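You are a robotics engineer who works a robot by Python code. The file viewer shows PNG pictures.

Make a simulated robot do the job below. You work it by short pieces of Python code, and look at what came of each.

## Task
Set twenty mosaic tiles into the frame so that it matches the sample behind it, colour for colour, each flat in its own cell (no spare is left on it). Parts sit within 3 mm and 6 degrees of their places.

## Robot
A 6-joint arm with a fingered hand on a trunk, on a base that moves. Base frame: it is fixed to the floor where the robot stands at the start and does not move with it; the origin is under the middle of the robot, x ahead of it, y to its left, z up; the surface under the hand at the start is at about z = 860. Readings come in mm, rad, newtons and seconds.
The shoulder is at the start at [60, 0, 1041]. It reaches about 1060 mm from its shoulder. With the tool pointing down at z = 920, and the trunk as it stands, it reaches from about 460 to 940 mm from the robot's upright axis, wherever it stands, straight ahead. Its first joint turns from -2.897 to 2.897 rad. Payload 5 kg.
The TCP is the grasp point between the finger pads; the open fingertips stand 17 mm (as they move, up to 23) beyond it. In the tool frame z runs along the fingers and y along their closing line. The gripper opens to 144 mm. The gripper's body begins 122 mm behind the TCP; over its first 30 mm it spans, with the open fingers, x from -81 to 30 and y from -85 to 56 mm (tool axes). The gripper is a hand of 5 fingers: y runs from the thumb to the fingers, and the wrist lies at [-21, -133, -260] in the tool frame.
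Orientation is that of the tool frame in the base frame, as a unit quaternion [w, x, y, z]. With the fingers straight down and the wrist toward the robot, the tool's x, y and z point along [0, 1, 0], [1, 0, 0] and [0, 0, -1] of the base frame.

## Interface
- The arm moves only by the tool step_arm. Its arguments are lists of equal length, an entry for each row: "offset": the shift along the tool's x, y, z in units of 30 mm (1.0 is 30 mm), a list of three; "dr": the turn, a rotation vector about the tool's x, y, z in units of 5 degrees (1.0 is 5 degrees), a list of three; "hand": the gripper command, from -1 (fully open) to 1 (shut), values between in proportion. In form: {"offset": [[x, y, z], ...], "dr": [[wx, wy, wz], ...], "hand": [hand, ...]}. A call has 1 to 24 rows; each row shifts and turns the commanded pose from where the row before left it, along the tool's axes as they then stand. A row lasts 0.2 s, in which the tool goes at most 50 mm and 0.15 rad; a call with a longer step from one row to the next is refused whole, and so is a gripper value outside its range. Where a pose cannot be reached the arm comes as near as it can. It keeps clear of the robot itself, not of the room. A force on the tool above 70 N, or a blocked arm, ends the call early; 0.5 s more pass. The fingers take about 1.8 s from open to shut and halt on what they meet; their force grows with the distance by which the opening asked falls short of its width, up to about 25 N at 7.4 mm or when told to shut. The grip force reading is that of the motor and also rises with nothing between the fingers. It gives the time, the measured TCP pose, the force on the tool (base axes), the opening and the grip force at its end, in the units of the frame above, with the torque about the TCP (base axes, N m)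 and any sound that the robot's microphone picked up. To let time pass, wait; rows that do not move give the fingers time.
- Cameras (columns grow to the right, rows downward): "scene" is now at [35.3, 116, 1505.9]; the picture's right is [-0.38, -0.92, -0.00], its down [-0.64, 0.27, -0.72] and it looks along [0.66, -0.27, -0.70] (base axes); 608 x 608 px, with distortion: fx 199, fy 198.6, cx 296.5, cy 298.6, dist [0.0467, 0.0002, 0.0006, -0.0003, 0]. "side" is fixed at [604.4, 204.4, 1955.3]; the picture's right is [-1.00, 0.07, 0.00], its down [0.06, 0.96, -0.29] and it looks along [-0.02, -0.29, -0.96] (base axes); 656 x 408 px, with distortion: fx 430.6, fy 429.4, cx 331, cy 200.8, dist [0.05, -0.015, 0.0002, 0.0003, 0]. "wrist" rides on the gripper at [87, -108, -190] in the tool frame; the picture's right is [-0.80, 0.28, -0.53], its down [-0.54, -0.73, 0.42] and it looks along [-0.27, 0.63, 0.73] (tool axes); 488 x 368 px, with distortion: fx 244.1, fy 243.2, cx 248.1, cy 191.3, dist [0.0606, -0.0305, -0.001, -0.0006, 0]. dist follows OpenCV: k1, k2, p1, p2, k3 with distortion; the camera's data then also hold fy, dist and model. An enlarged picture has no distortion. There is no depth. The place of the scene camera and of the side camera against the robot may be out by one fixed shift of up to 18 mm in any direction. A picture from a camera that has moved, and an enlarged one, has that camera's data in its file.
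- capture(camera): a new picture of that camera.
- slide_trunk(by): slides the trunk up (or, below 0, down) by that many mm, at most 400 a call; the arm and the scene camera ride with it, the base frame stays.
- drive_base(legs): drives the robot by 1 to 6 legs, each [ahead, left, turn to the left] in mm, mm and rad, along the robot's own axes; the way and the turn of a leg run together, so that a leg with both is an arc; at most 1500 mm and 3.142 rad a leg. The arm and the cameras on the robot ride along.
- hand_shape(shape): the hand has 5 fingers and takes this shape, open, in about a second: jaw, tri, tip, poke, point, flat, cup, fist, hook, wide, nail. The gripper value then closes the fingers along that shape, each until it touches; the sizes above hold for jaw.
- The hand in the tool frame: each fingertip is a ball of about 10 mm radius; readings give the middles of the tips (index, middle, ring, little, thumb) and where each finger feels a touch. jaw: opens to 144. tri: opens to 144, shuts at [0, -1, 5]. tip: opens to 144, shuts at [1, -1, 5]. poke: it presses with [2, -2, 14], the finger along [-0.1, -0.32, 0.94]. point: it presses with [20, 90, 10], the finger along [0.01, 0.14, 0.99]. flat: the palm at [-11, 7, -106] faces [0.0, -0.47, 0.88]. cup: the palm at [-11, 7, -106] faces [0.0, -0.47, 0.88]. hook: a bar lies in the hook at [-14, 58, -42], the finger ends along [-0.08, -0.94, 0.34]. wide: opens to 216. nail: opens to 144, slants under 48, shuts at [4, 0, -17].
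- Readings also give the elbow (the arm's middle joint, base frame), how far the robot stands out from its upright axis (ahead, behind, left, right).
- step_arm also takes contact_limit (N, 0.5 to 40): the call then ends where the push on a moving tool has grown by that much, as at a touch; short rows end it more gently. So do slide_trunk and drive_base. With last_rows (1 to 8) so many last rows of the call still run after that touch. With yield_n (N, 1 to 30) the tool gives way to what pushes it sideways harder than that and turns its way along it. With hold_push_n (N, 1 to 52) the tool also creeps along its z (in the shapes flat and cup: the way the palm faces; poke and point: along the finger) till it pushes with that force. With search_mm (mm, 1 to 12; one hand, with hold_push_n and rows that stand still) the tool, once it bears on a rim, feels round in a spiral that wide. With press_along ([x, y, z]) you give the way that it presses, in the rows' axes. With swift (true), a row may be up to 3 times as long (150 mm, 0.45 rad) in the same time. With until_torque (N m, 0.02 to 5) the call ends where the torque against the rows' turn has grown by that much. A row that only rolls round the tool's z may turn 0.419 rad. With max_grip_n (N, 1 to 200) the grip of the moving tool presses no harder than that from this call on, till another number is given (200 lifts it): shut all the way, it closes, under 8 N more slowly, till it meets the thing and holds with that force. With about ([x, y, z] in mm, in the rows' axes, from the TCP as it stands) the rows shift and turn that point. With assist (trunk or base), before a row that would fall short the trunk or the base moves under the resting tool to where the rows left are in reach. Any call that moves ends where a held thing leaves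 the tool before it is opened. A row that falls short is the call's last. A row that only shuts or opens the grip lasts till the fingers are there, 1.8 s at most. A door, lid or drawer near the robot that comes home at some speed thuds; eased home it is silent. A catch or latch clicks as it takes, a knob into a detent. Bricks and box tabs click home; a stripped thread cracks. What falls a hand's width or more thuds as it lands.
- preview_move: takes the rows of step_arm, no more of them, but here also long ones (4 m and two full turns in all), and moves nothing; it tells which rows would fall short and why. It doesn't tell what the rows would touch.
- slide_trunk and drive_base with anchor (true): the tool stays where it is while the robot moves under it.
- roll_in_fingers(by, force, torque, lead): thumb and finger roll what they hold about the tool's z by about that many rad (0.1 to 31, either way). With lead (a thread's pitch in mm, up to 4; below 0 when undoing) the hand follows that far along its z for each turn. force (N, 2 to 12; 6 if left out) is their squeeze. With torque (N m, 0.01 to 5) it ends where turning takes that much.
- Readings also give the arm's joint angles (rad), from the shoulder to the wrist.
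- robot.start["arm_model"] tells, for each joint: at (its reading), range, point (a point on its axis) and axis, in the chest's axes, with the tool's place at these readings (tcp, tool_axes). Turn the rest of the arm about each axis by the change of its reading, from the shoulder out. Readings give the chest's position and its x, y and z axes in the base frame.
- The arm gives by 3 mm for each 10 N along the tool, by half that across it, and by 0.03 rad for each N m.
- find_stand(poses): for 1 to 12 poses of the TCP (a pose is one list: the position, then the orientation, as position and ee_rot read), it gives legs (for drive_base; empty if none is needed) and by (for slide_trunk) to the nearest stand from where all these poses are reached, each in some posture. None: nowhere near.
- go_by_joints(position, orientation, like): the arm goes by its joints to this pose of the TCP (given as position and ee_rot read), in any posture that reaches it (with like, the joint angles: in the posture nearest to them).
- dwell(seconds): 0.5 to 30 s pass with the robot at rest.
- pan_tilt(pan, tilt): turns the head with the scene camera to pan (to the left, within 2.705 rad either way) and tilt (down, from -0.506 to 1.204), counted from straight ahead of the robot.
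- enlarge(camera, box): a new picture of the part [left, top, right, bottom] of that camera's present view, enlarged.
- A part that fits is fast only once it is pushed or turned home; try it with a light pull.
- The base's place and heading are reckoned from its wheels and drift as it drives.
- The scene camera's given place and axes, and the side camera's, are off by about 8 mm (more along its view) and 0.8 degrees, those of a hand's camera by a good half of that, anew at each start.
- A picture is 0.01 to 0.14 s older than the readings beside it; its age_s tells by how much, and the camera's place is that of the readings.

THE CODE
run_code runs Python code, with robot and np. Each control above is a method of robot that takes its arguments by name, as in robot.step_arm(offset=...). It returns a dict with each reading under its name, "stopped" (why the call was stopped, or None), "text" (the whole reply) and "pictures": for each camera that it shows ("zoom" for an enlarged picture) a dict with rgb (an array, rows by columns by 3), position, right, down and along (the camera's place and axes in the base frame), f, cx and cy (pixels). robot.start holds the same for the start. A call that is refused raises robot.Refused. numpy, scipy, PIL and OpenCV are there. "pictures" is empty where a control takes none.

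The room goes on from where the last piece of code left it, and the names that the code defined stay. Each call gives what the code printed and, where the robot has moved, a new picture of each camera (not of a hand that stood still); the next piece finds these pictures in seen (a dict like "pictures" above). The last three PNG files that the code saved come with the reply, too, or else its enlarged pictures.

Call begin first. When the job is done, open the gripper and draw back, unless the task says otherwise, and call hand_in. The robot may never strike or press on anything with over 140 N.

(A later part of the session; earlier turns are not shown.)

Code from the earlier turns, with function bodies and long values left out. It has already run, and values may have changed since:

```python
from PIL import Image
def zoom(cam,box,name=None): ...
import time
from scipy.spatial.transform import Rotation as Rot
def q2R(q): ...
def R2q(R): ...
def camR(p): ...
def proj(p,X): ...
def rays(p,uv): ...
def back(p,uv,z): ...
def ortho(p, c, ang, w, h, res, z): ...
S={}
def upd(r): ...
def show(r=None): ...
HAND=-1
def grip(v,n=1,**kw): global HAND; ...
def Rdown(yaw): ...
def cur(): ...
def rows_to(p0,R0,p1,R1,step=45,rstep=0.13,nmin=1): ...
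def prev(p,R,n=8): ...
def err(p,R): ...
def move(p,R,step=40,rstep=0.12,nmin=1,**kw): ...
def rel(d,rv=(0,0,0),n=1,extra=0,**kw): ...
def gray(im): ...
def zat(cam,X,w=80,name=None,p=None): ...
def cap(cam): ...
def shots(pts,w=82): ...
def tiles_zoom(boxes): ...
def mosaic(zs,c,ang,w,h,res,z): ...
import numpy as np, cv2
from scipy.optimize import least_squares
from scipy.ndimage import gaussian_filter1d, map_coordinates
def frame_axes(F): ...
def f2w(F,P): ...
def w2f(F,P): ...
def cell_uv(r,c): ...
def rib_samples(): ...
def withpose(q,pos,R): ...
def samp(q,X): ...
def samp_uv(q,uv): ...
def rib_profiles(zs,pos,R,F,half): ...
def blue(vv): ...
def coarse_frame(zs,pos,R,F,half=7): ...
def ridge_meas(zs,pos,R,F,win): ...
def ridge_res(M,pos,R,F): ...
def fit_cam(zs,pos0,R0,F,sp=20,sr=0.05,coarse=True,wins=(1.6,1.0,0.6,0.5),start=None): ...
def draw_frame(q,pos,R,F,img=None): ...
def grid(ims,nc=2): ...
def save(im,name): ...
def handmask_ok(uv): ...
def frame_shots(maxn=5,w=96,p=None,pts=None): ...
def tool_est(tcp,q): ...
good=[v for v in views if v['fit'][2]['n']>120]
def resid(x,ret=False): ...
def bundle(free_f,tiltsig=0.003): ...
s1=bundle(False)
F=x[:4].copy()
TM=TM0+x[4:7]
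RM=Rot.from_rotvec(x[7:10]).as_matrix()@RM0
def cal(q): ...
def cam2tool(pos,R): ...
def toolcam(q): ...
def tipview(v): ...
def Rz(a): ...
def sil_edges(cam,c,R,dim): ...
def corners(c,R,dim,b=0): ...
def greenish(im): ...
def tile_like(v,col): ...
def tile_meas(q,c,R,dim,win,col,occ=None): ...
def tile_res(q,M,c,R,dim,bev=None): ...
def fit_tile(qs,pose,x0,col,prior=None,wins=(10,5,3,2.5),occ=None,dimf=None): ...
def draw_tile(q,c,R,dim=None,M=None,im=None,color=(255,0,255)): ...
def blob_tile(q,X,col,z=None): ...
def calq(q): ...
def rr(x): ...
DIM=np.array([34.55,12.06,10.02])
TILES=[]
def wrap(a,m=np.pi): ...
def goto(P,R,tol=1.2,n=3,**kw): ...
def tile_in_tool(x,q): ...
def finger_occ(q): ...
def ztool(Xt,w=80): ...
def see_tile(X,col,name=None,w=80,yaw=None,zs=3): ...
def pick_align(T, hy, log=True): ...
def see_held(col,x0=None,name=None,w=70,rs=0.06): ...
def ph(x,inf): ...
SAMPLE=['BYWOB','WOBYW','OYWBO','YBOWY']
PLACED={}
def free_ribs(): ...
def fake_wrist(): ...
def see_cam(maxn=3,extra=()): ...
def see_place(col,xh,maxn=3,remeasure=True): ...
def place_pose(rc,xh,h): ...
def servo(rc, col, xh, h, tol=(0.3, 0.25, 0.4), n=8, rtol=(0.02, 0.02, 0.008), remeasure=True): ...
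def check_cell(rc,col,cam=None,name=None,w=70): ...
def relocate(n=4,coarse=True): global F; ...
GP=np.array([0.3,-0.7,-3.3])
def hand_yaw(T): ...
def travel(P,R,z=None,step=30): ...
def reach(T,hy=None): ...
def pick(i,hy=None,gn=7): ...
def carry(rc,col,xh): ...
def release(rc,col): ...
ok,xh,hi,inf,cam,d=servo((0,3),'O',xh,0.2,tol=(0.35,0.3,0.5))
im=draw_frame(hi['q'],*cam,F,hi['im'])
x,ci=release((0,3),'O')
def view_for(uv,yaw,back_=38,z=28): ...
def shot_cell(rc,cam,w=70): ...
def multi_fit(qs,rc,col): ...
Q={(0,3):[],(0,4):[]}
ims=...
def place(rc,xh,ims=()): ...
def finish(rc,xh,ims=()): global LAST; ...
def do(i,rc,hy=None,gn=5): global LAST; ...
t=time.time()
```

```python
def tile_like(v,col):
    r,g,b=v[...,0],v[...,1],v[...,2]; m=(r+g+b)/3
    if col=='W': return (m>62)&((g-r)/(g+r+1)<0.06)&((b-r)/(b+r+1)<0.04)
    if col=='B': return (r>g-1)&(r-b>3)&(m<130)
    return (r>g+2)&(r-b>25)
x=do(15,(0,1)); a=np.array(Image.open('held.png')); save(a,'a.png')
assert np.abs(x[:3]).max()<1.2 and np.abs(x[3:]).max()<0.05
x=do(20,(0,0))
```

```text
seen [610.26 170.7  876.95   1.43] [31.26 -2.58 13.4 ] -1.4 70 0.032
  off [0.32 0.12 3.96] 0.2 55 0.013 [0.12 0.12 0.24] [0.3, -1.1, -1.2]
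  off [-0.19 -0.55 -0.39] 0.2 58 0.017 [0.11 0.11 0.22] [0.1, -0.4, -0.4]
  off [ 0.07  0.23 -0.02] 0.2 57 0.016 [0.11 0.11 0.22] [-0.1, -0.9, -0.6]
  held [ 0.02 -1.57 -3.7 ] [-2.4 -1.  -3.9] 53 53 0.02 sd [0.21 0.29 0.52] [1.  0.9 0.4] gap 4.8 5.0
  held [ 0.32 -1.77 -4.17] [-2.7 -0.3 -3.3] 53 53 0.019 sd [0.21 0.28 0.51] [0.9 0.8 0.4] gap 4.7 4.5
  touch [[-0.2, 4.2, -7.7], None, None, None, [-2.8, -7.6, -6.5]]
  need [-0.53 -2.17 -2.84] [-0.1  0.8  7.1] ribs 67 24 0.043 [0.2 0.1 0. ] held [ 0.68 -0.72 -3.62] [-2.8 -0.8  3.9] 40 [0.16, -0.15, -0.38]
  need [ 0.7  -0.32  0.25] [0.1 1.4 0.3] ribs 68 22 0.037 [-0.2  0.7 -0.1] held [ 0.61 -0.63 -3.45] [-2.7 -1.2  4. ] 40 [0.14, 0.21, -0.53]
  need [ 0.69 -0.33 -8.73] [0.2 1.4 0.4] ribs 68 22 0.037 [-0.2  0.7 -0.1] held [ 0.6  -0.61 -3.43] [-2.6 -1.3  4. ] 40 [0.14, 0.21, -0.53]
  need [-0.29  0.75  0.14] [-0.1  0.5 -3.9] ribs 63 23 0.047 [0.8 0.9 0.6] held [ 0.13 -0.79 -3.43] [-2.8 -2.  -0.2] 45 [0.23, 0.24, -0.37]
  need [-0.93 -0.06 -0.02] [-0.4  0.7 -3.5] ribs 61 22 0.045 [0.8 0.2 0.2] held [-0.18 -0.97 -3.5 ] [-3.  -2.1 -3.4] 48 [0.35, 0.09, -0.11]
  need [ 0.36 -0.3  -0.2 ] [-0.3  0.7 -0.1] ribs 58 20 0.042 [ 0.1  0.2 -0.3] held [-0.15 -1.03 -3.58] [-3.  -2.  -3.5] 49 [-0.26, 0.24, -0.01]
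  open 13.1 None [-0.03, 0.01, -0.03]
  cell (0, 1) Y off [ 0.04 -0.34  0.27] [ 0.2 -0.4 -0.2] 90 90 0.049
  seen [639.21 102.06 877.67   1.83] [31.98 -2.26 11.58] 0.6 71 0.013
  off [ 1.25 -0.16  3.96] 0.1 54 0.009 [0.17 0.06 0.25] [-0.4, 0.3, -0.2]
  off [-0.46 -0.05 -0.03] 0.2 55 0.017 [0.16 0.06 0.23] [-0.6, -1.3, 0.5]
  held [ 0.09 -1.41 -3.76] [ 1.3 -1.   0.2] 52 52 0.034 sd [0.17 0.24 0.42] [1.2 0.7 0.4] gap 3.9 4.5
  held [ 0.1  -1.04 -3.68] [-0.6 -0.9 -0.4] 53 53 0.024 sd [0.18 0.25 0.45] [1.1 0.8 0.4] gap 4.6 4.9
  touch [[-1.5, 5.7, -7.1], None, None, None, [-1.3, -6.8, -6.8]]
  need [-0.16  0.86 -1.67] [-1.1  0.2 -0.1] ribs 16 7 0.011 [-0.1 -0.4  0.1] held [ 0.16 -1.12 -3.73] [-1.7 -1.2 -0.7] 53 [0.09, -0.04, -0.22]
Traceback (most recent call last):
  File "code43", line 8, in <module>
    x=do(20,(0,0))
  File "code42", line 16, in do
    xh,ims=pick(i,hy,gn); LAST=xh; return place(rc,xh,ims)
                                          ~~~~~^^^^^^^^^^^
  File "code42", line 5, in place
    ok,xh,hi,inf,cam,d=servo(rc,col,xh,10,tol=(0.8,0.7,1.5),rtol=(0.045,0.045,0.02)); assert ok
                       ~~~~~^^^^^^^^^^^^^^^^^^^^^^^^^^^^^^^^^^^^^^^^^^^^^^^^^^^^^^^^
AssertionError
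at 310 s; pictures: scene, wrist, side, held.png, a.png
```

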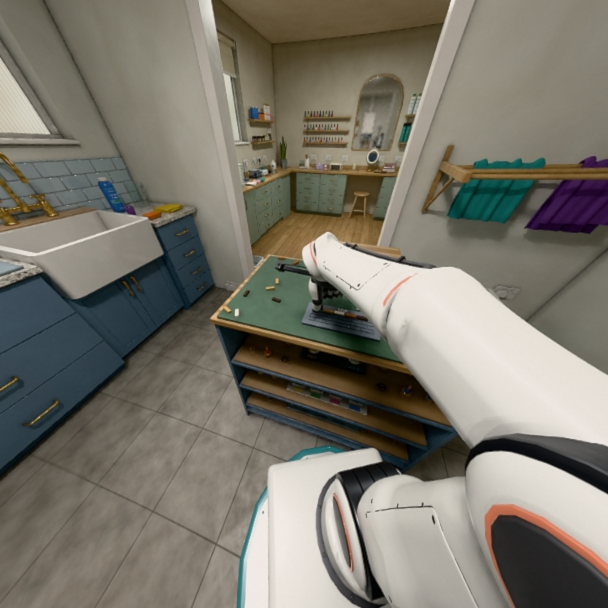

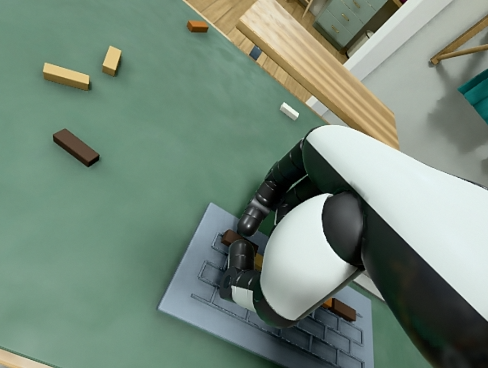

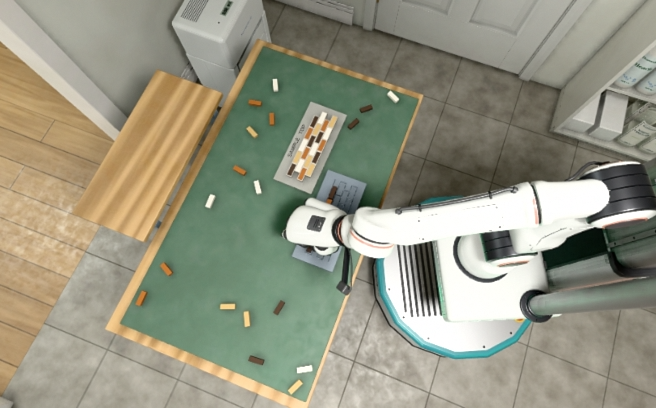

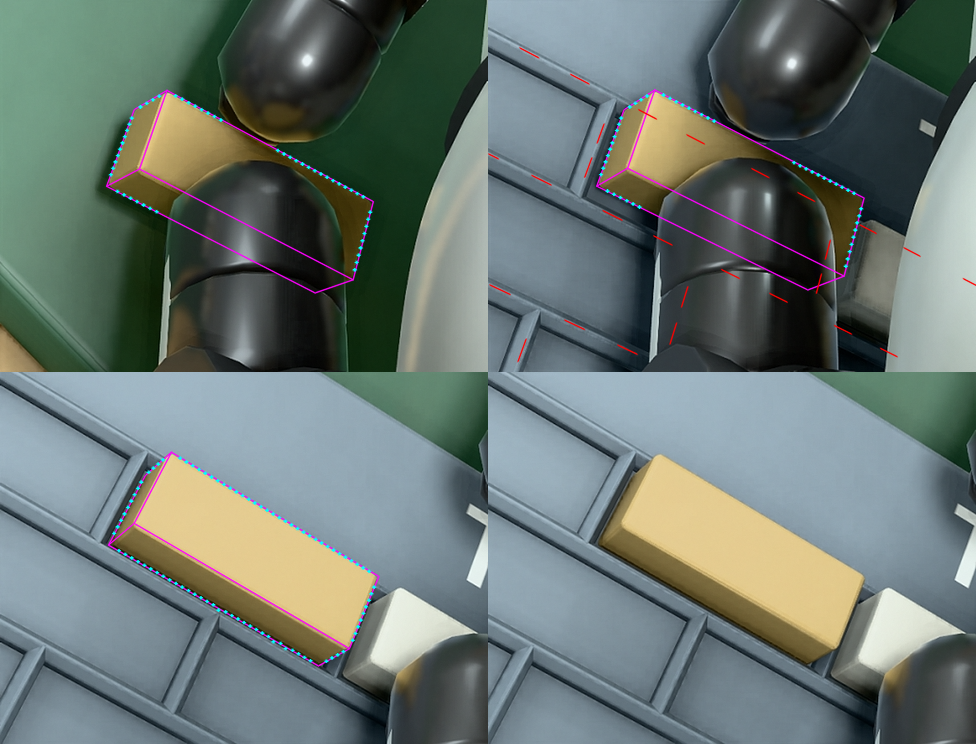

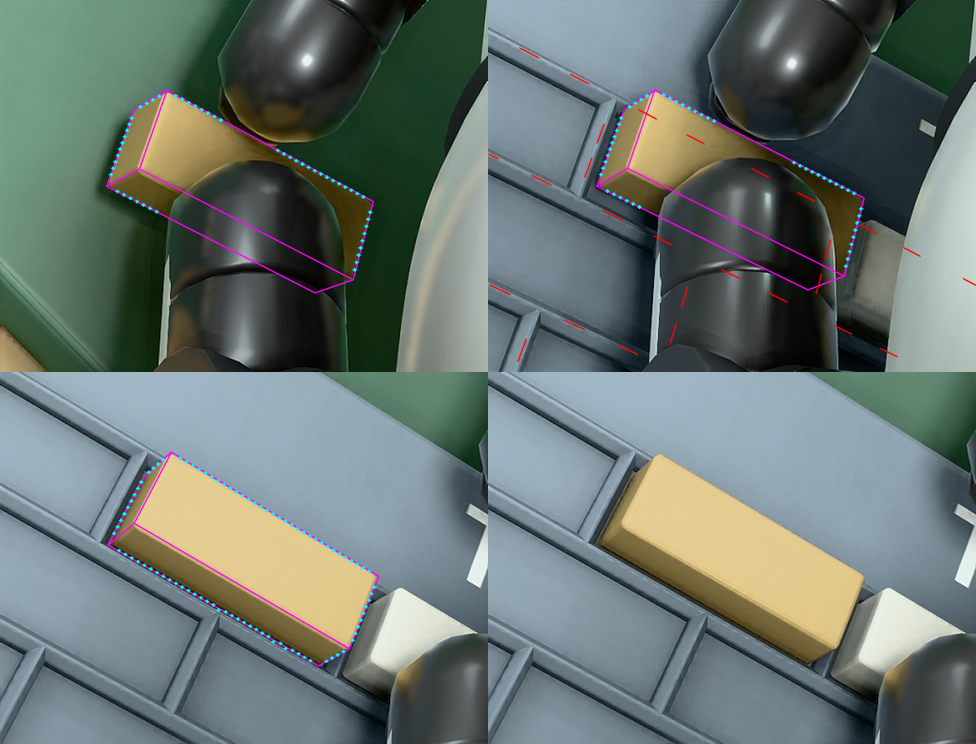

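```python
lib6=r'''
HP=np.array([(216,306),(220,278),(226,248),(236,238),(236,222),(243,202),(273,158),(303,133),(325,120),(347,124),(488,182),(488,368),(428,368),(377,302),(361,275),(303,323),(296,332),(274,335),(253,321),(230,316)],np.float32)
HM=np.zeros((368,488),np.uint8); cv2.fillPoly(HM,[HP.astype(np.int32)],1); HM=cv2.dilate(HM,np.ones((5,5),np.uint8))
def handmask_ok(uv):
    x,y=uv[:,0],uv[:,1]; ok=(x>3)&(y>3)&(y<365)&(x<485)
    return ok&(HM[np.clip(y,0,367).astype(int),np.clip(x,0,487).astype(int)]==0)
def plate_edges(cam,PL):
    # PL: left, right, near, far, top, bottom in frame axes. Returns (axis, sign, value, height)
    out=[]
    for ax,sg,val in ((0,-1,PL[0]),(0,1,PL[1]),(1,-1,PL[2]),(1,1,PL[3])):
        k=2*ax+(sg>0); o=(cam[ax]-val)*sg
        if abs(o)<12: continue
        out.append((k,ax,sg,int(o>0)))
    return out
def plate_samples(cam,PL):
    out=[]
    for k,ax,sg,low in plate_edges(cam,PL):
        lo,hi=(PL[2],PL[3]) if ax==0 else (PL[0],PL[1])
        for t in np.arange(lo+8,hi-7,6.):
            P=np.zeros(3); P[ax]=PL[k]; P[1-ax]=t; P[2]=PL[5] if low else PL[4]; out.append((*P,k,low))
    return np.array(out)
PB=1.0
def plate_meas(zs,pos,R,F,PL,win):
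    cam=w2f(F,pos)[0]; Ps=plate_samples(cam,PL); s=np.arange(-win-1.2,win+1.2001,0.1); t=np.linspace(-2.5,2.5,9); M=[]
    ok0=handmask_ok(proj(withpose(robot.start['pictures']['wrist'],pos,R),f2w(F,Ps[:,:3]))); Ps=Ps[ok0]
    if not len(Ps): return np.zeros((0,5))
    ax=(Ps[:,3]//2).astype(int); sg=(Ps[:,3]%2)*2-1; nrm=np.zeros((len(Ps),3)); nrm[np.arange(len(Ps)),ax]=sg; tan=np.abs(nrm[:,[1,0,2]])
    P=Ps[:,None,None,:3]+s[None,:,None,None]*nrm[:,None,None]+t[None,None,:,None]*tan[:,None,None]; Xw=f2w(F,P.reshape(-1,3)).reshape(P.shape)
    for q in zs:
        v,ok=samp(withpose(q,pos,R),Xw)
        for i in np.where(ok.all((1,2)))[0]:
            vv=v[i].mean(1); c=(vv[:,2]-vv[:,1])/(vv[:,2]+vv[:,1]+10); a,b=c[:6].mean(),c[-6:].mean()
            if a<0.005 or b>-0.04 or (vv[-6:,1]-vv[-6:,0]).mean()<6: continue
            v2=np.sqrt(vv+8)*16; ch=np.stack([v2.mean(1)*0.5,(v2[:,2]-v2[:,1])*2.0],1); g=np.linalg.norm(gaussian_filter1d(ch,1.8,axis=0,order=1),axis=1)
            j0=np.argmin(gaussian_filter1d(c,2.5,order=1)[8:-8])+8; j=j0-3+np.argmax(g[j0-3:j0+4]); den=g[j-1]-2*g[j]+g[j+1]
            if den>=0: continue
            o=s[j]+0.1*np.clip(0.5*(g[j-1]-g[j+1])/den,-1,1); X=f2w(F,Ps[i,:3]+o*nrm[i])[0]; M.append((*(R.T@(X-pos)),Ps[i,3],Ps[i,4]))
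    return np.array(M).reshape(-1,5)
def plate_res(M,pos,R,F,PL):
    if not len(M): return np.zeros(0)
    PL=np.array(PL); cam=w2f(F,pos)[0]; d=M[:,:3]@R.T@frame_axes(F); k=M[:,3].astype(int); ax=k//2; sg=(k%2)*2-1; low=M[:,4]>0
    z=np.where(low,PL[5]+PB,PL[4]-PB); val=PL[k]-sg*PB; da=d[np.arange(len(M)),ax]
    x=cam[ax]+da*(z-cam[2])/d[:,2]; cs=np.abs(d[:,2])/np.hypot(da,d[:,2])
    return (x-val)*sg*cs-PB
'''
exec(lib6)
PL=np.array([-124,124,-51,56.5,-2.8,-15.3]); Fo=s1.x[:4].copy(); dat=[]
for v in good:
    q=v['zs'][0]; pe,Re=tool_est(v['tcp'],q); pos,Rc,inf=fit_cam(v['zs'],pe+Re@TM,Re@RM,Fo,sp=1.5,sr=0.003,coarse=False,wins=(2.0,1.2,0.6,0.5)); dat.append((v['zs'],pos,Rc))
for win in (4,1.5,1.0):
    Mp=[plate_meas(z,pos,Rc,Fo,PL,win) for z,pos,Rc in dat]; allM=np.vstack(Mp)
    f=lambda x:np.concatenate([plate_res(M,pos,Rc,Fo,x) for M,(z,pos,Rc) in zip(Mp,dat)])
    s=least_squares(lambda x:np.r_[f(x)/0.1,(x-PL)/3],PL,loss='soft_l1'); PL=s.x; e=f(PL); print(PL.round(2))
for k in range(4):
    for low in (0,1):
        m=(allM[:,3]==k)&(allM[:,4]==low)
        if m.any(): print(k,low,m.sum(),np.median(e[m]).round(3),e[m].std().round(3))
```

```text
[-124.7   124.99  -48.84   59.83   -3.4   -14.69]
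[-124.69  124.99  -49.52   59.83   -3.39  -12.86]
[-124.7   124.99  -49.65   59.83   -3.4   -12.6 ]
0 0 95 0.001 0.023
1 0 9 0.013 0.049
2 1 77 0.01 0.677
3 0 303 0.006 0.049
at 310 s; pictures: none, as the robot has not moved
```

```python
a=zoom('wrist',[150,255,246,327]); b=zoom('wrist',[160,195,256,267]); c=zoom('wrist',[280,296,376,368]); d=zoom('wrist',[200,296,296,368])
cam=cal(a); ims=[]
for q in (a,b,c,d):
    im=draw_frame(q,*cam,F); q2=withpose(q,*cam)
    for P in plate_samples(w2f(F,cam[0])[0],PL):
        uv=proj(q2,f2w(F,P[:3]))[0]; cv2.circle(im,(int(uv[0]),int(uv[1])),1,(255,255,0),-1)
    ims.append(im)
save(grid(ims),'a.png'); print(w2f(F,cam[0]))
```

```text
[[-167.93671221  -82.67821782  212.64344829]]
at 310 s; pictures: a.png
```

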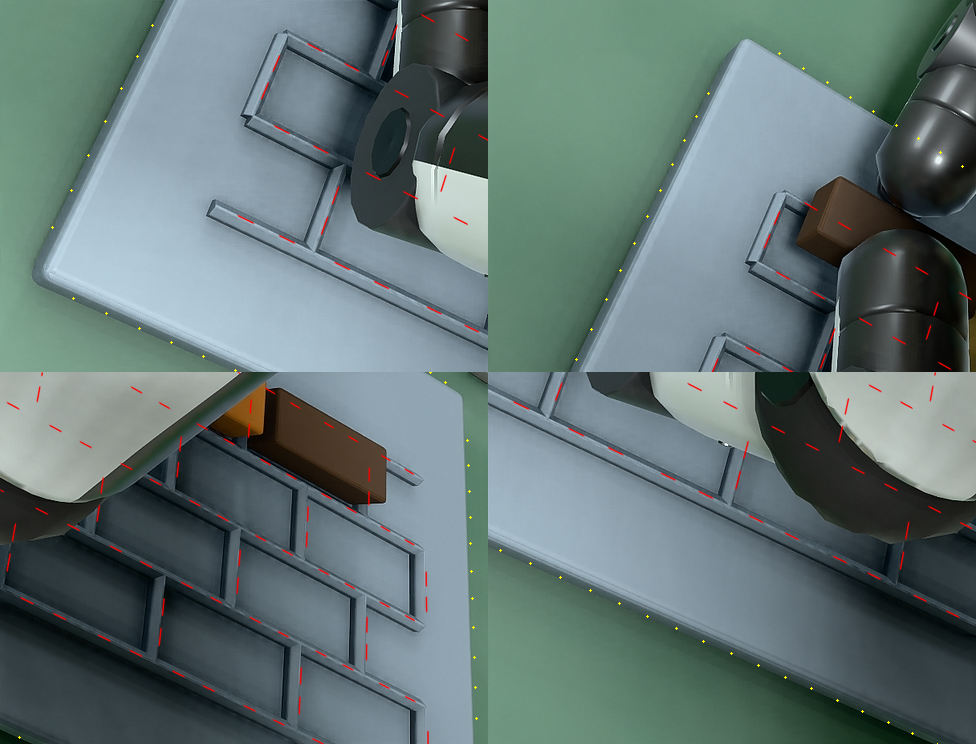

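```python
lib7=r'''
def plate_edges(cam,PL):
    out=[]
    for ax,sg,val in ((0,-1,PL[0]),(0,1,PL[1]),(1,1,PL[3])):
        if (cam[ax]-val)*sg<-12: out.append((2*ax+(sg>0),ax,sg,0))
    return out
def blue(vv):
    return ((vv[...,2]-vv[...,0])/(vv[...,2]+vv[...,0]+1)>0.045)&(vv[...,2]>vv[...,1]-2)&(vv.mean(-1)>45)
def fit_cam2(zs,pos0,R0,sp=1.2,sr=0.0025,wins=(2.0,1.2,0.6,0.5)):
    pos=pos0.copy(); R=R0; x=np.zeros(6); fr={tuple(np.round(a,2)) for a in free_ribs()}; okr=np.array([tuple(np.round(a,2)) in fr for a in rib_samples()])
    for k,win in enumerate(wins):
        M=ridge_meas(zs,pos,R,F,win); M=M.reshape(-1,6); M=M[okr[M[:,5].astype(int)]]
        if len(M): M=M[handmask_ok(proj(toolcam(robot.start['pictures']['wrist']),TM+M[:,:3]@RM.T))]
        Mp=plate_meas(zs,pos,R,F,PL,max(win,0.8)+(1 if k==0 else 0))
        if len(M)<6: return pos,R,dict(n=len(M),nu=0,np=0,rms=9,sd=np.ones(3)*9)
        raw=lambda pos,R:np.r_[ridge_res(M,pos,R,F),plate_res(Mp,pos,R,F,PL)]
        w=np.ones(len(M)+len(Mp))
        for it in range(5):
            f=lambda x:np.r_[w*raw(pos0+x[:3],Rot.from_rotvec(x[3:]).as_matrix()@R0)/0.12,x[:3]/sp,x[3:]/sr]
            sol=least_squares(f,x,x_scale=[1,1,1,.005,.005,.005]); x=sol.x
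            pos=pos0+x[:3]; R=Rot.from_rotvec(x[3:]).as_matrix()@R0
            e=raw(pos,R); c=max(0.12,win*0.5*0.6**it); w=1/(1+(e/c)**2)**0.75
    inl=np.abs(e)<0.25; n=len(M); cov=np.linalg.inv(sol.jac.T@sol.jac); lv=R@RM.T@(GP-TM)
    J=frame_axes(F).T@np.c_[np.eye(3),-np.array([[0,-lv[2],lv[1]],[lv[2],0,-lv[0]],[-lv[1],lv[0],0]])]
    return pos,R,dict(n=int(inl.sum()),nu=int((inl[:n]&(M[:,4]==0)).sum()),np=int(inl[n:].sum()),tot=len(e),rms=float(np.sqrt(np.mean(e[inl]**2))),sd=np.sqrt(np.diag(J@cov@J.T)))
def see_cam(maxn=4,extra=()):
    fw=fake_wrist(); fr=free_ribs(); ps=plate_samples(w2f(F,fw['position'])[0],PL)
    pts=np.vstack([fr,fr[fr[:,2]==0],np.c_[ps[::2,:2],np.zeros(len(ps[::2]))]])
    _,zs=frame_shots(maxn,p=fw,pts=pts); zs=zs+[dict(e) for e in extra]; p0,R0=cal(zs[0])
    pos,R,inf=fit_cam2(zs,p0,R0); inf['zs']=zs; inf['d']=pos-p0
    return pos,R,inf
def servo(rc,col,xh,h,tol=(0.3,0.25,0.4),n=8,rtol=(0.02,0.02,0.008),remeasure=True):
    for it in range(n):
        c,rv,xh,hi,inf,cam=see_place(col,xh,4,remeasure=remeasure); d=np.r_[cell_uv(*rc),h+DIM[2]/2]-c
        print('  need',d.round(2),np.degrees(rv).round(1),'| cam',inf['n'],inf['nu'],inf['np'],round(inf['rms'],3),inf['sd'].round(2),inf['d'].round(1),'| held',xh[:3].round(1),np.degrees(xh[3:]).round(1),hi and hi['n'],S.get('mean force'))
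        assert inf['n']>20 and inf['nu']>2 and inf['rms']<0.1 and np.abs(d).max()<16 and np.abs(inf['d']).max()<4 and hi['n']>20
        if (np.abs(d)<tol).all() and (np.abs(rv)<rtol).all(): return True,xh,hi,inf,cam,d
        if it==n-1: break
        A=frame_axes(F); rv=np.where(np.abs(rv)>np.array(rtol)*0.6,rv,0); off=cur()[1]@xh[:3]
        g=np.where(np.abs(d)<1.5,0.75,1.0); dd=d*g
        if d[2]<-4: dd[2]=d[2]+0.6
        rel(A@dd-np.cross(A@rv,off),A@rv,n=2 if d[2]<-4 else 1,extra=3)
    return False,xh,hi,inf,cam,d
'''
exec(lib7)
ok,xh,hi,inf,cam,d=servo((0,0),'B',LAST,10,tol=(0.8,0.7,1.5),rtol=(0.045,0.045,0.02))
save(grid([draw_frame(q,*cam,F) for q in inf['zs']],3),'a.png')
if ok: x=finish((0,0),xh)
```

```text
need [-0.18  0.89 -1.67] [-1.2  0.2 -0.1] | cam 74 13 20 0.045 [0.08 0.08 0.19] [-0.3 -0.4  0.1] | held [ 0.2 -1.1 -3.7] [-1.7 -1.2 -0.7] 53 [0.09, -0.04, -0.22]
  need [ 0.13 -0.4  -0.05] [-1.3  0.2 -0.2] | cam 77 13 18 0.055 [0.1  0.1  0.27] [ 0.3  0.1 -0.1] | held [ 0.2 -1.1 -3.7] [-1.8 -1.2 -0.7] 53 [0.03, -0.17, 0.18]
  need [ 0.14 -0.39 -9.07] [-1.3  0.2 -0.2] | cam 77 13 18 0.055 [0.1  0.1  0.27] [ 0.3  0.1 -0.1] | held [ 0.2 -1.1 -3.7] [-1.8 -1.2 -0.7] 53 [0.03, -0.17, 0.18]
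  need [ 0.15  0.69 -0.74] [-1.5  0.1 -0.3] | cam 39 8 9 0.052 [0.13 0.14 0.35] [-1.2 -0.4 -0.4] | held [ 0.2 -1.2 -3.9] [-2.  -1.  -0.8] 52 [-0.07, 0.11, -0.02]
  need [ 1.96 -0.08 -2.1 ] [-1.3 -0.  -0.3] | cam 51 8 9 0.105 [0.13 0.13 0.33] [-0.7  1.   1.7] | held [ 0.2 -1.2 -3.8] [-1.9 -1.1 -0.8] 53 [-0.29, 0.07, -0.13]
Traceback (most recent call last):
  File "code46", line 48, in <module>
    if ok: x=finish((0,0),xh)
             ~~~~~~^^^^^^^^^^
  File "code42", line 10, in finish
    ok,xh,hi,inf,cam,d=servo(rc,col,xh,1.0,tol=(0.55,0.42,0.6),rtol=(0.045,0.04,0.016),n=10); LAST=xh
                       ~~~~~^^^^^^^^^^^^^^^^^^^^^^^^^^^^^^^^^^^^^^^^^^^^^^^^^^^^^^^^^^^^^^^^
AssertionError
at 313 s; pictures: scene, wrist, side, a.png
```

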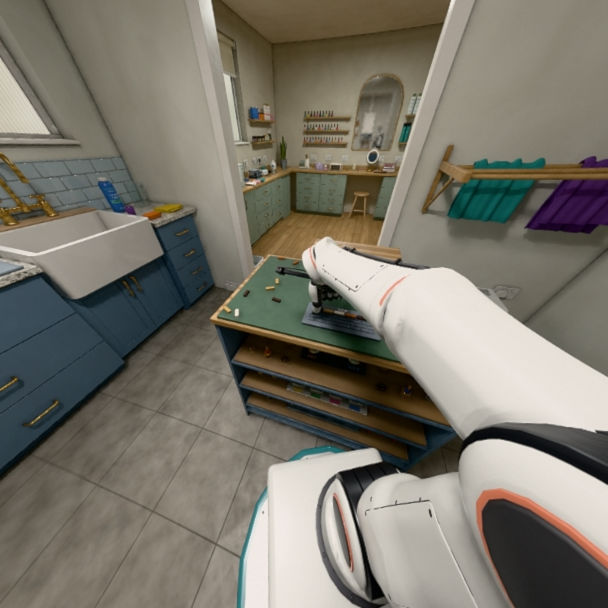

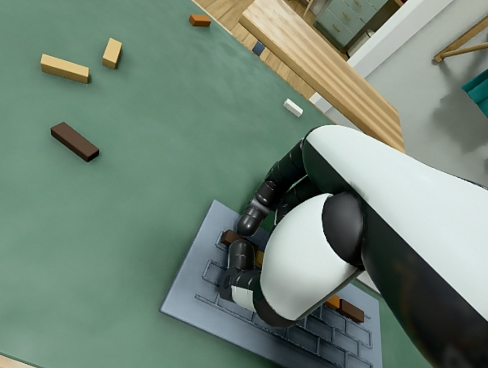

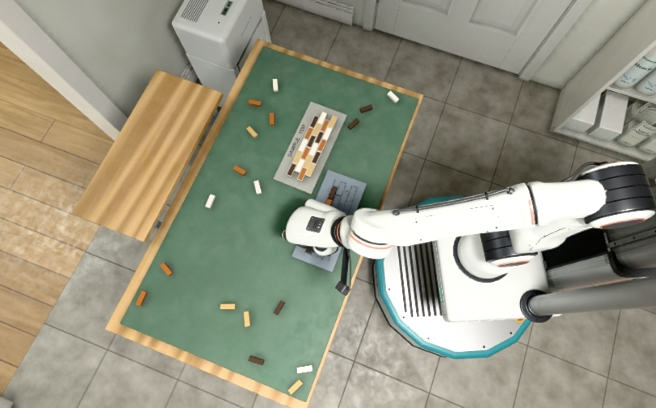

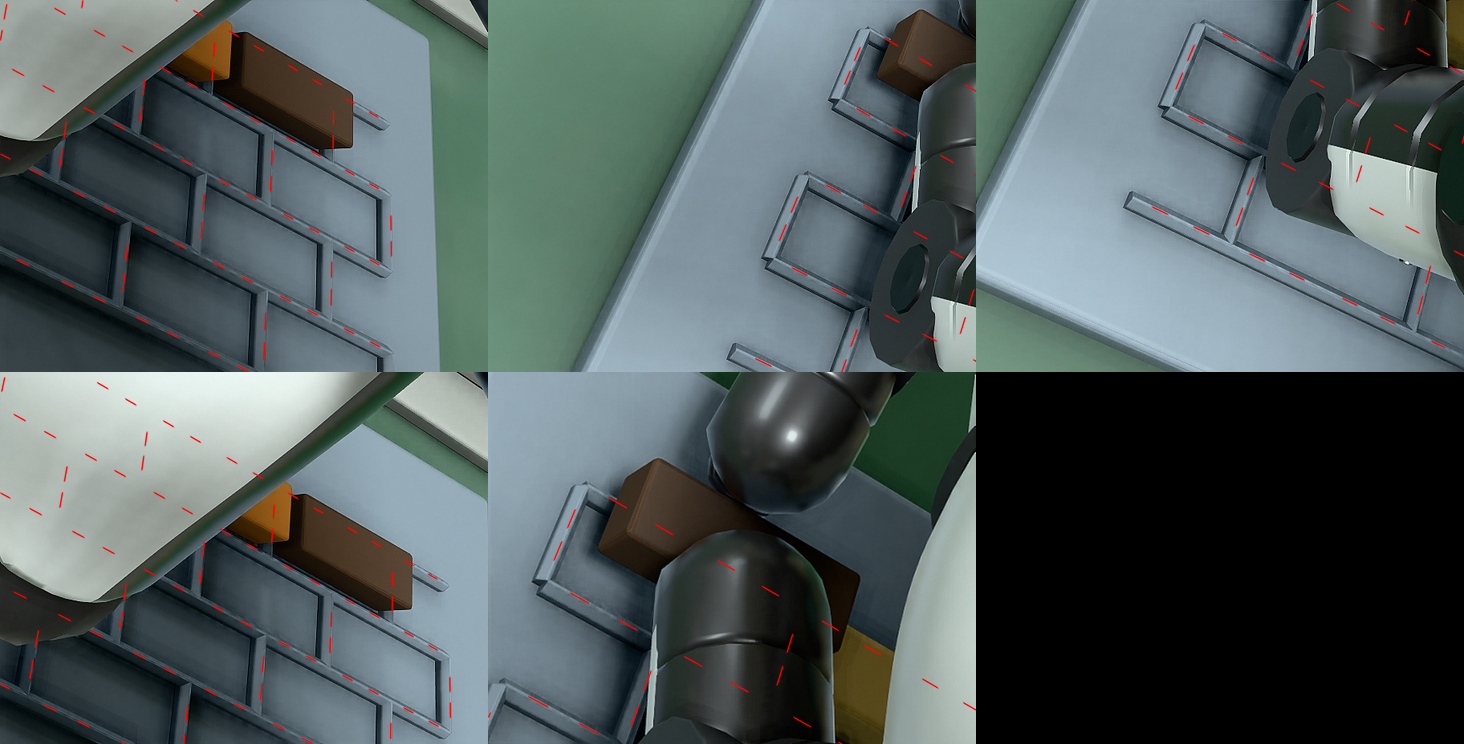

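```python
lib8=r'''
def ridge_meas(zs,pos,R,F,win):
    Sm,C,nrm,s,pr=rib_profiles(zs,pos,R,F,win+1.5); M=[]; cam=w2f(F,pos)[0]
    for i,vv in pr:
        ax=int(Sm[i,2])
        if abs(C[i,ax]-cam[ax])>0.78*cam[2]: continue
        g=vv.mean(-1).mean(1); g1=gaussian_filter1d(g,1.0); fl=np.maximum(np.roll(g1,6),np.roll(g1,-6)); sc2=g1-fl
        m=np.abs(s)<=win; j=np.argmax(np.where(m,sc2,-1e9))
        if sc2[j]<max(2.5,0.035*g1[j]): continue
        j=j-2+np.argmax(g1[j-2:j+3]); den=g1[j-1]-2*g1[j]+g1[j+1]
        if den>=0: continue
        if blue(vv[j-4:j+5]).mean()<0.85: continue
        o=s[j]+0.1*np.clip(0.5*(g1[j-1]-g1[j+1])/den,-1,1)
        X=f2w(F,C[i]+o*nrm[i])[0]; M.append((*(R.T@(X-pos)),C[i,ax],ax,i))
    return np.array(M)
def see_cam(maxn=4,extra=()):
    fw=fake_wrist(); fr=free_ribs(); cam=w2f(F,fw['position'])[0]; ps=plate_samples(cam,PL)
    ax=fr[:,2].astype(int); fr=fr[np.abs(fr[np.arange(len(fr)),ax]-cam[ax])<0.78*cam[2]]
    pts=np.vstack([fr,fr[fr[:,2]==0],np.c_[ps[:,:2],np.zeros(len(ps))]])
    _,zs=frame_shots(maxn,p=fw,pts=pts); zs=zs+[dict(e) for e in extra]; p0,R0=cal(zs[0])
    pos,R,inf=fit_cam2(zs,p0,R0); inf['zs']=zs; inf['d']=pos-p0
    return pos,R,inf
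def draw_all(q,cam):
    im=draw_frame(q,*cam,F); q2=withpose(q,*cam)
    for P in plate_samples(w2f(F,cam[0])[0],PL):
        uv=proj(q2,f2w(F,P[:3]+[0,0,-0.3]))[0]
        if np.abs(uv).max()<2000: cv2.circle(im,(int(uv[0]*16),int(uv[1]*16)),16,(255,255,0),-1,cv2.LINE_AA,4)
    return im
'''
exec(lib8)
ok,xh,hi,inf,cam,d=servo((0,0),'B',LAST,1.0,n=1)
save(grid([draw_all(q,cam) for q in inf['zs']],3),'a.png')
```

```text
need [ 1.86 -0.17 -1.71] [-1.2  0.  -0.3] | cam 67 4 9 0.11 [0.14 0.15 0.41] [-0.5  1.1  1.2] | held [ 0.2 -1.2 -3.8] [-1.8 -1.1 -0.8] 52 [-0.29, 0.07, -0.13]
Traceback (most recent call last):
  File "code47", line 31, in <module>
    ok,xh,hi,inf,cam,d=servo((0,0),'B',LAST,1.0,n=1)
                       ~~~~~^^^^^^^^^^^^^^^^^^^^^^^^
AssertionError
at 313 s; pictures: 953_zoom.png, 954_zoom.png, 955_zoom.png
```

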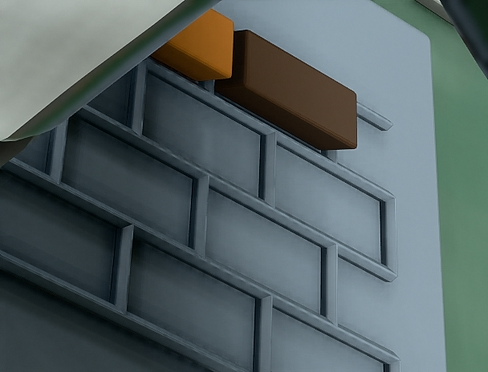

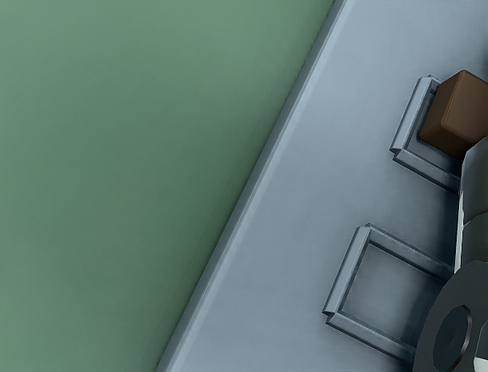

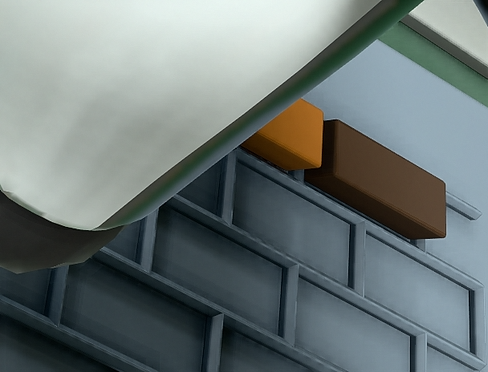

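```python
zs=[zoom('wrist',b) for b in ([180,215,262,277],[175,255,257,317],[310,300,400,368],[190,185,272,247],[220,300,310,368],[325,262,407,324])]
p0,R0=cal(zs[0]); pos,R,inf=fit_cam2(zs,p0,R0); print({k:v for k,v in inf.items()},pos-p0)
M=ridge_meas(zs,pos,R,F,1.5); e=ridge_res(M,pos,R,F); Sm=rib_samples()
for a in (0,1):
    for val in np.unique(M[M[:,4]==a,3]):
        m=(M[:,4]==a)&(M[:,3]==val); t=Sm[M[m,5].astype(int),1-a]; o=np.argsort(t); print(a,val,[(int(x),float(y)) for x,y in zip(t[o],e[m][o].round(2))])
Mp=plate_meas(zs,pos,R,F,PL,2); print(np.c_[Mp[:,3],plate_res(Mp,pos,R,F,PL)].round(2).tolist())
save(grid([draw_all(q,(pos,R)) for q in zs],3),'a.png')
```

```text
{'n': 57, 'nu': 4, 'np': 19, 'tot': 66, 'rms': 0.10943522622955734, 'sd': array([0.1032423 , 0.11584735, 0.24739203])} [0.59100543 1.14415545 0.12953667]
0 -104.5 [(-10, -1.38), (-5, -1.39), (20, 0.04), (20, 0.03), (25, 0.01), (25, -0.01)]
0 -85.5 [(-26, -1.29)]
0 -47.5 [(-26, -0.93)]
1 -30.98 [(-99, -0.07), (-91, -0.08), (-80, -0.14), (-72, -0.12), (-72, -0.13), (-61, -0.15), (-53, -0.3), (-42, -0.14), (-34, -0.12), (-23, 0.27), (-15, 0.23), (-4, 0.25), (4, 0.25), (23, 0.24), (34, 0.27), (42, 0.25)]
1 -15.49 [(-99, -0.03), (4, 0.3), (23, 0.33), (34, 0.27), (42, 0.03), (53, -0.01), (61, -0.02), (72, -0.04), (80, -0.04), (91, -0.05), (99, -0.05)]
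1 0.0 [(-99, -0.01), (-99, -0.04), (15, 0.45), (34, 0.04), (42, 0.02), (53, 0.01), (61, 0.01), (72, -0.01), (80, -0.0), (91, -0.02), (99, -0.02)]
1 15.49 [(34, -0.32), (42, -0.27), (42, -0.23), (53, -0.29), (53, -0.22), (61, -0.23), (61, -0.3), (72, -0.24), (80, -0.25), (91, 0.02), (99, 0.04)]
1 30.98 [(99, 0.06), (99, 0.17)]
[[1.0, 0.02], [1.0, -0.0], [1.0, -0.01], [1.0, -0.02], [1.0, -0.02], [1.0, -0.02], [1.0, -0.04], [1.0, -0.03], [1.0, -0.04], [3.0, 0.01], [3.0, 0.01], [3.0, 0.02], [3.0, 0.05], [1.0, 0.03], [1.0, 0.03], [3.0, 0.16], [3.0, 0.17], [3.0, 0.19], [3.0, 0.18]]
at 313 s; pictures: a.png
```

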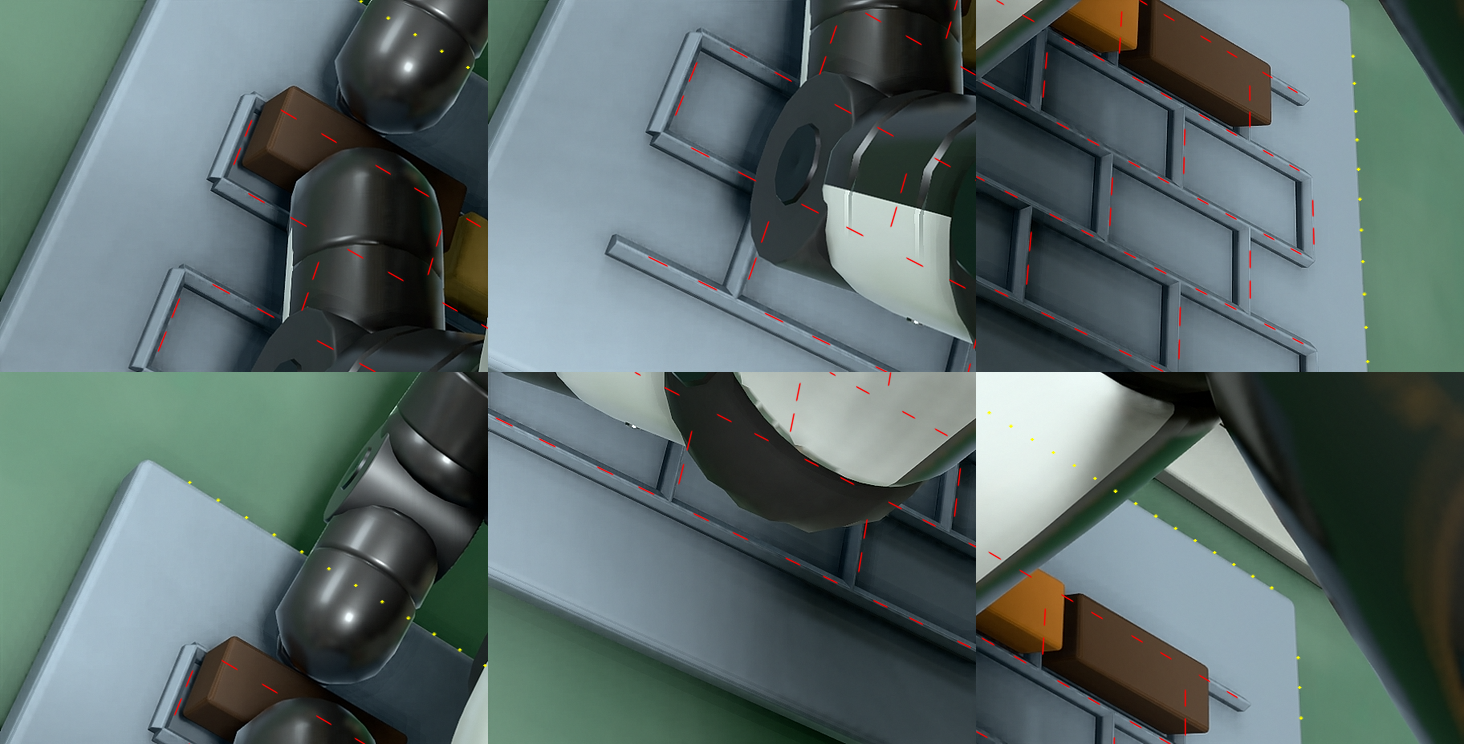

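```python
lib9=r'''
TS=np.arange(-3,3.001,0.1)
def prep(g):
    l=np.log(g+12); return gaussian_filter1d(l,1.2)-gaussian_filter1d(l,10,mode='nearest')
def learn(dat,Fo):
    out={0:[],1:[]}
    for zs,pos,Rc in dat:
        Sm,C,nrm,s,pr=rib_profiles(zs,pos,Rc,Fo,4.5); cam=w2f(Fo,pos)[0]; okm=handmask_ok(proj(withpose(robot.start['pictures']['wrist'],pos,Rc),f2w(Fo,C)))
        for i,vv in pr:
            if not okm[i] or blue(vv).mean()<0.7: continue
            ax=int(Sm[i,2]); p=prep(vv.mean(-1).mean(1))[15:-15]; p=p-p.mean(); out[ax].append(((cam[ax]-C[i,ax])/cam[2],p/np.linalg.norm(p)))
    return {a:(np.array([o[0] for o in v]),np.array([o[1] for o in v])) for a,v in out.items()}
def templ(ax,sl):
    a,P=TP[ax]; d=np.abs(a-sl)
    if (d<0.05).sum()<6: return None
    w=np.exp(-0.5*(d/0.035)**2); t=w@P; return t/np.linalg.norm(t)
def ncc_meas(zs,pos,R,F,win):
    win=round(win,1); Sm,C,nrm,s,pr=rib_profiles(zs,pos,R,F,win+3.2); M=[]; cam=w2f(F,pos)[0]
    for i,vv in pr:
        ax=int(Sm[i,2]); t=templ(ax,(cam[ax]-C[i,ax])/cam[2])
        if t is None: continue
        p=prep(vv.mean(-1).mean(1)); W=np.lib.stride_tricks.sliding_window_view(p,len(t)); W=W-W.mean(1,keepdims=True); c=W@t/(np.linalg.norm(W,axis=1)+1e-6)
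        j=int(c[1:-1].argmax())+1; den=c[j-1]-2*c[j]+c[j+1]
        if c[j]<0.72 or den>=0 or c[j]<max(c[j-1],c[j+1]): continue
        v=vv[j+18:j+43]
        if (v[...,2]>v[...,0]).mean()<0.9: continue
        o=s[j+30]+0.1*0.5*(c[j-1]-c[j+1])/den
        X=f2w(F,C[i]+o*nrm[i])[0]; M.append((*(R.T@(X-pos)),C[i,ax],ax,i))
    return np.array(M)
def fit_cam2(zs,pos0,R0,sp=1.2,sr=0.0025,wins=(2.8,1.2,0.5)):
    pos=pos0.copy(); R=R0; x=np.zeros(6); fr={tuple(np.round(a,2)) for a in free_ribs()}; okr=np.array([tuple(np.round(a,2)) in fr for a in rib_samples()])
    for k,win in enumerate(wins):
        M=ncc_meas(zs,pos,R,F,win).reshape(-1,6)
        if k==2:
            M2=ridge_meas(zs,pos,R,F,0.4).reshape(-1,6); M=np.vstack([M,M2[~np.isin(M2[:,5],M[:,5])]])
        M=M[okr[M[:,5].astype(int)]]
        if len(M): M=M[handmask_ok(proj(toolcam(robot.start['pictures']['wrist']),TM+M[:,:3]@RM.T))]
        Mp=plate_meas(zs,pos,R,F,PL,max(win,0.8))
        if len(M)<5: return pos,R,dict(n=len(M),nu=0,np=0,rms=9,sd=np.ones(3)*9)
        raw=lambda pos,R:np.r_[ridge_res(M,pos,R,F),plate_res(Mp,pos,R,F,PL)]
        w0=np.r_[[1/np.sqrt((M[:,5]==i).sum()) for i in M[:,5]],np.full(len(Mp),0.8)]; w=w0
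        for it in range(5):
            f=lambda x:np.r_[w*raw(pos0+x[:3],Rot.from_rotvec(x[3:]).as_matrix()@R0)/0.12,x[:3]/sp,x[3:]/sr]
            sol=least_squares(f,x,x_scale=[1,1,1,.005,.005,.005]); x=sol.x
            pos=pos0+x[:3]; R=Rot.from_rotvec(x[3:]).as_matrix()@R0
            e=raw(pos,R); c=max(0.12,win*0.5*0.6**it); w=w0/(1+(e/c)**2)**0.75
    inl=np.abs(e)<0.25; n=len(M); cov=np.linalg.inv(sol.jac.T@sol.jac); lv=R@RM.T@(GP-TM)
    J=frame_axes(F).T@np.c_[np.eye(3),-np.array([[0,-lv[2],lv[1]],[lv[2],0,-lv[0]],[-lv[1],lv[0],0]])]
    return pos,R,dict(n=int(inl.sum()),nu=int((inl[:n]&(M[:,4]==0)).sum()),np=int(inl[n:].sum()),tot=len(e),rms=float(np.sqrt(np.mean(e[inl]**2))),sd=np.sqrt(np.diag(J@cov@J.T)))
'''
exec(lib9)
TP=learn(dat,Fo)
for a in (0,1): print(a,len(TP[a][0]),np.histogram(TP[a][0],np.arange(-1.2,0.9,0.1))[0])
for dlt in ([0,0,0],[1,0,0],[-1,1,1],[0,-1,-1]):
    pos,R,inf=fit_cam2(zs,p0+dlt,R0); print(inf,(pos-p0).round(2),w2f(F,cam2tool(pos,R)[0]).round(2))
save(grid([draw_all(q,(pos,R)) for q in zs],3),'a.png')
```

```text
0 1540 [  0   0   0   2   3   8  34  47 118 116 185 190 198 187 150 111  86  48  32  17]
1 3492 [   0    0    0   48  128  510  904 1038  497  286   81    0    0    0    0    0    0    0    0    0]
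{'n': 54, 'nu': 6, 'np': 19, 'tot': 70, 'rms': 0.029934025702658504, 'sd': array([0.12197402, 0.12020764, 0.26382618])} [-0.44 -0.49 -0.13] [[-85.6   25.15   2.59]]
{'n': 54, 'nu': 6, 'np': 19, 'tot': 70, 'rms': 0.02884443553746541, 'sd': array([0.12084564, 0.11632179, 0.25956728])} [-0.37 -0.5  -0.13] [[-85.6   25.16   2.57]]
{'n': 55, 'nu': 6, 'np': 19, 'tot': 69, 'rms': 0.046139475952509175, 'sd': array([0.12348961, 0.1233216 , 0.26927225])} [-0.49 -0.5  -0.04] [[-85.63  25.12   2.66]]
{'n': 54, 'nu': 6, 'np': 19, 'tot': 70, 'rms': 0.029270228340015275, 'sd': array([0.1202709 , 0.11620525, 0.25888652])} [-0.44 -0.47 -0.24] [[-85.57  25.18   2.52]]
at 313 s; pictures: a.png
```

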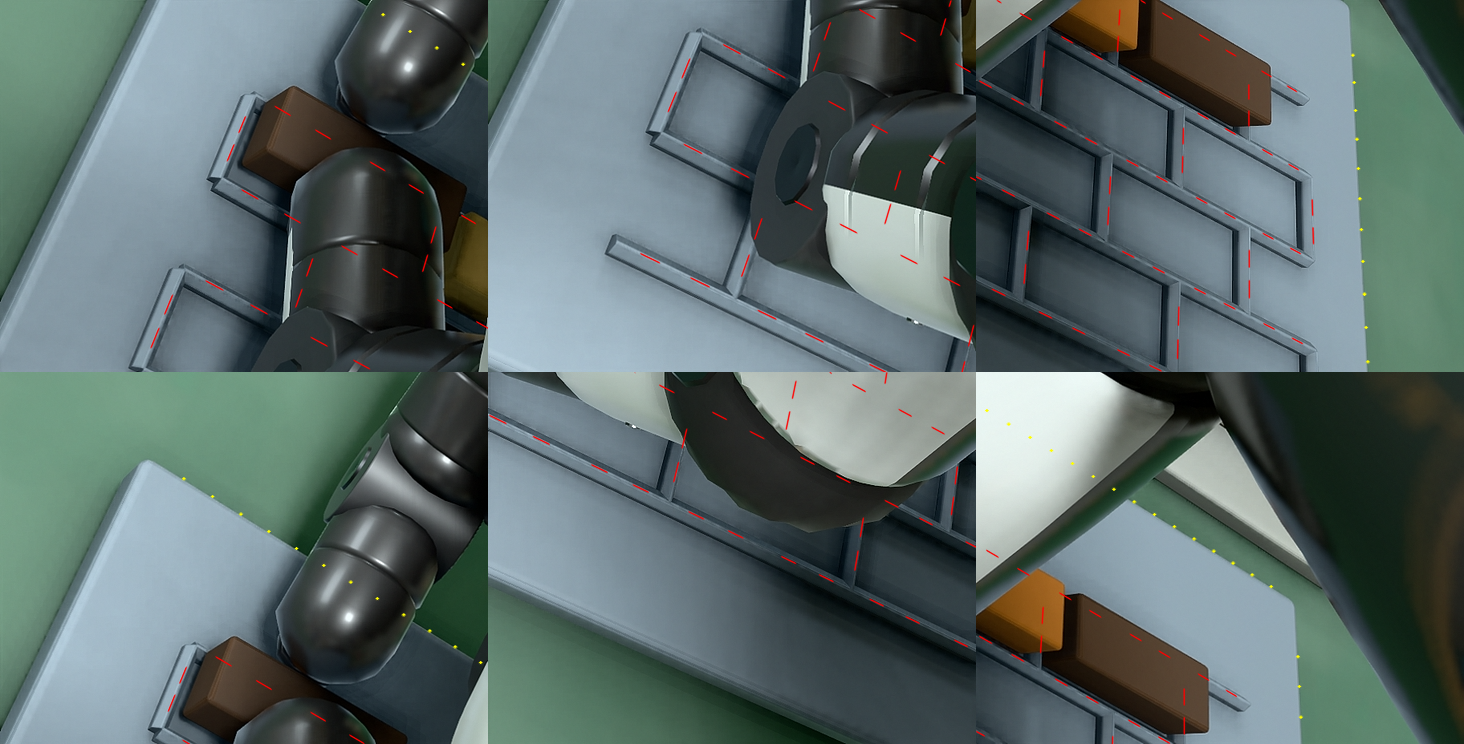

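```python
x=finish((0,0),LAST)
```

```text
need [ 0.32 -0.63 -0.71] [-1.2  0.1 -0.3] | cam 59 5 13 0.045 [0.15 0.17 0.4 ] [-0.8 -0.5  0.2] | held [ 0.2 -1.2 -3.8] [-1.8 -1.1 -0.8] 53 [-0.29, 0.07, -0.13]
  need [-0.46 -0.09 -0.1 ] [-1.4  0.  -0.3] | cam 65 6 16 0.08 [0.13 0.18 0.31] [-0.9  0.1  0.1] | held [ 0.2 -1.2 -3.8] [-2.  -1.1 -0.9] 51 [-0.21, -0.31, -0.07]
  open 12.4 None [-0.21, -0.05, 0.09]
  cell (0, 0) B off [ 0.36 -0.02 -0.06] [-1.8 -0.5 -0.1] 79 79 0.03
at 318 s; pictures: scene, wrist, side, held.png
```

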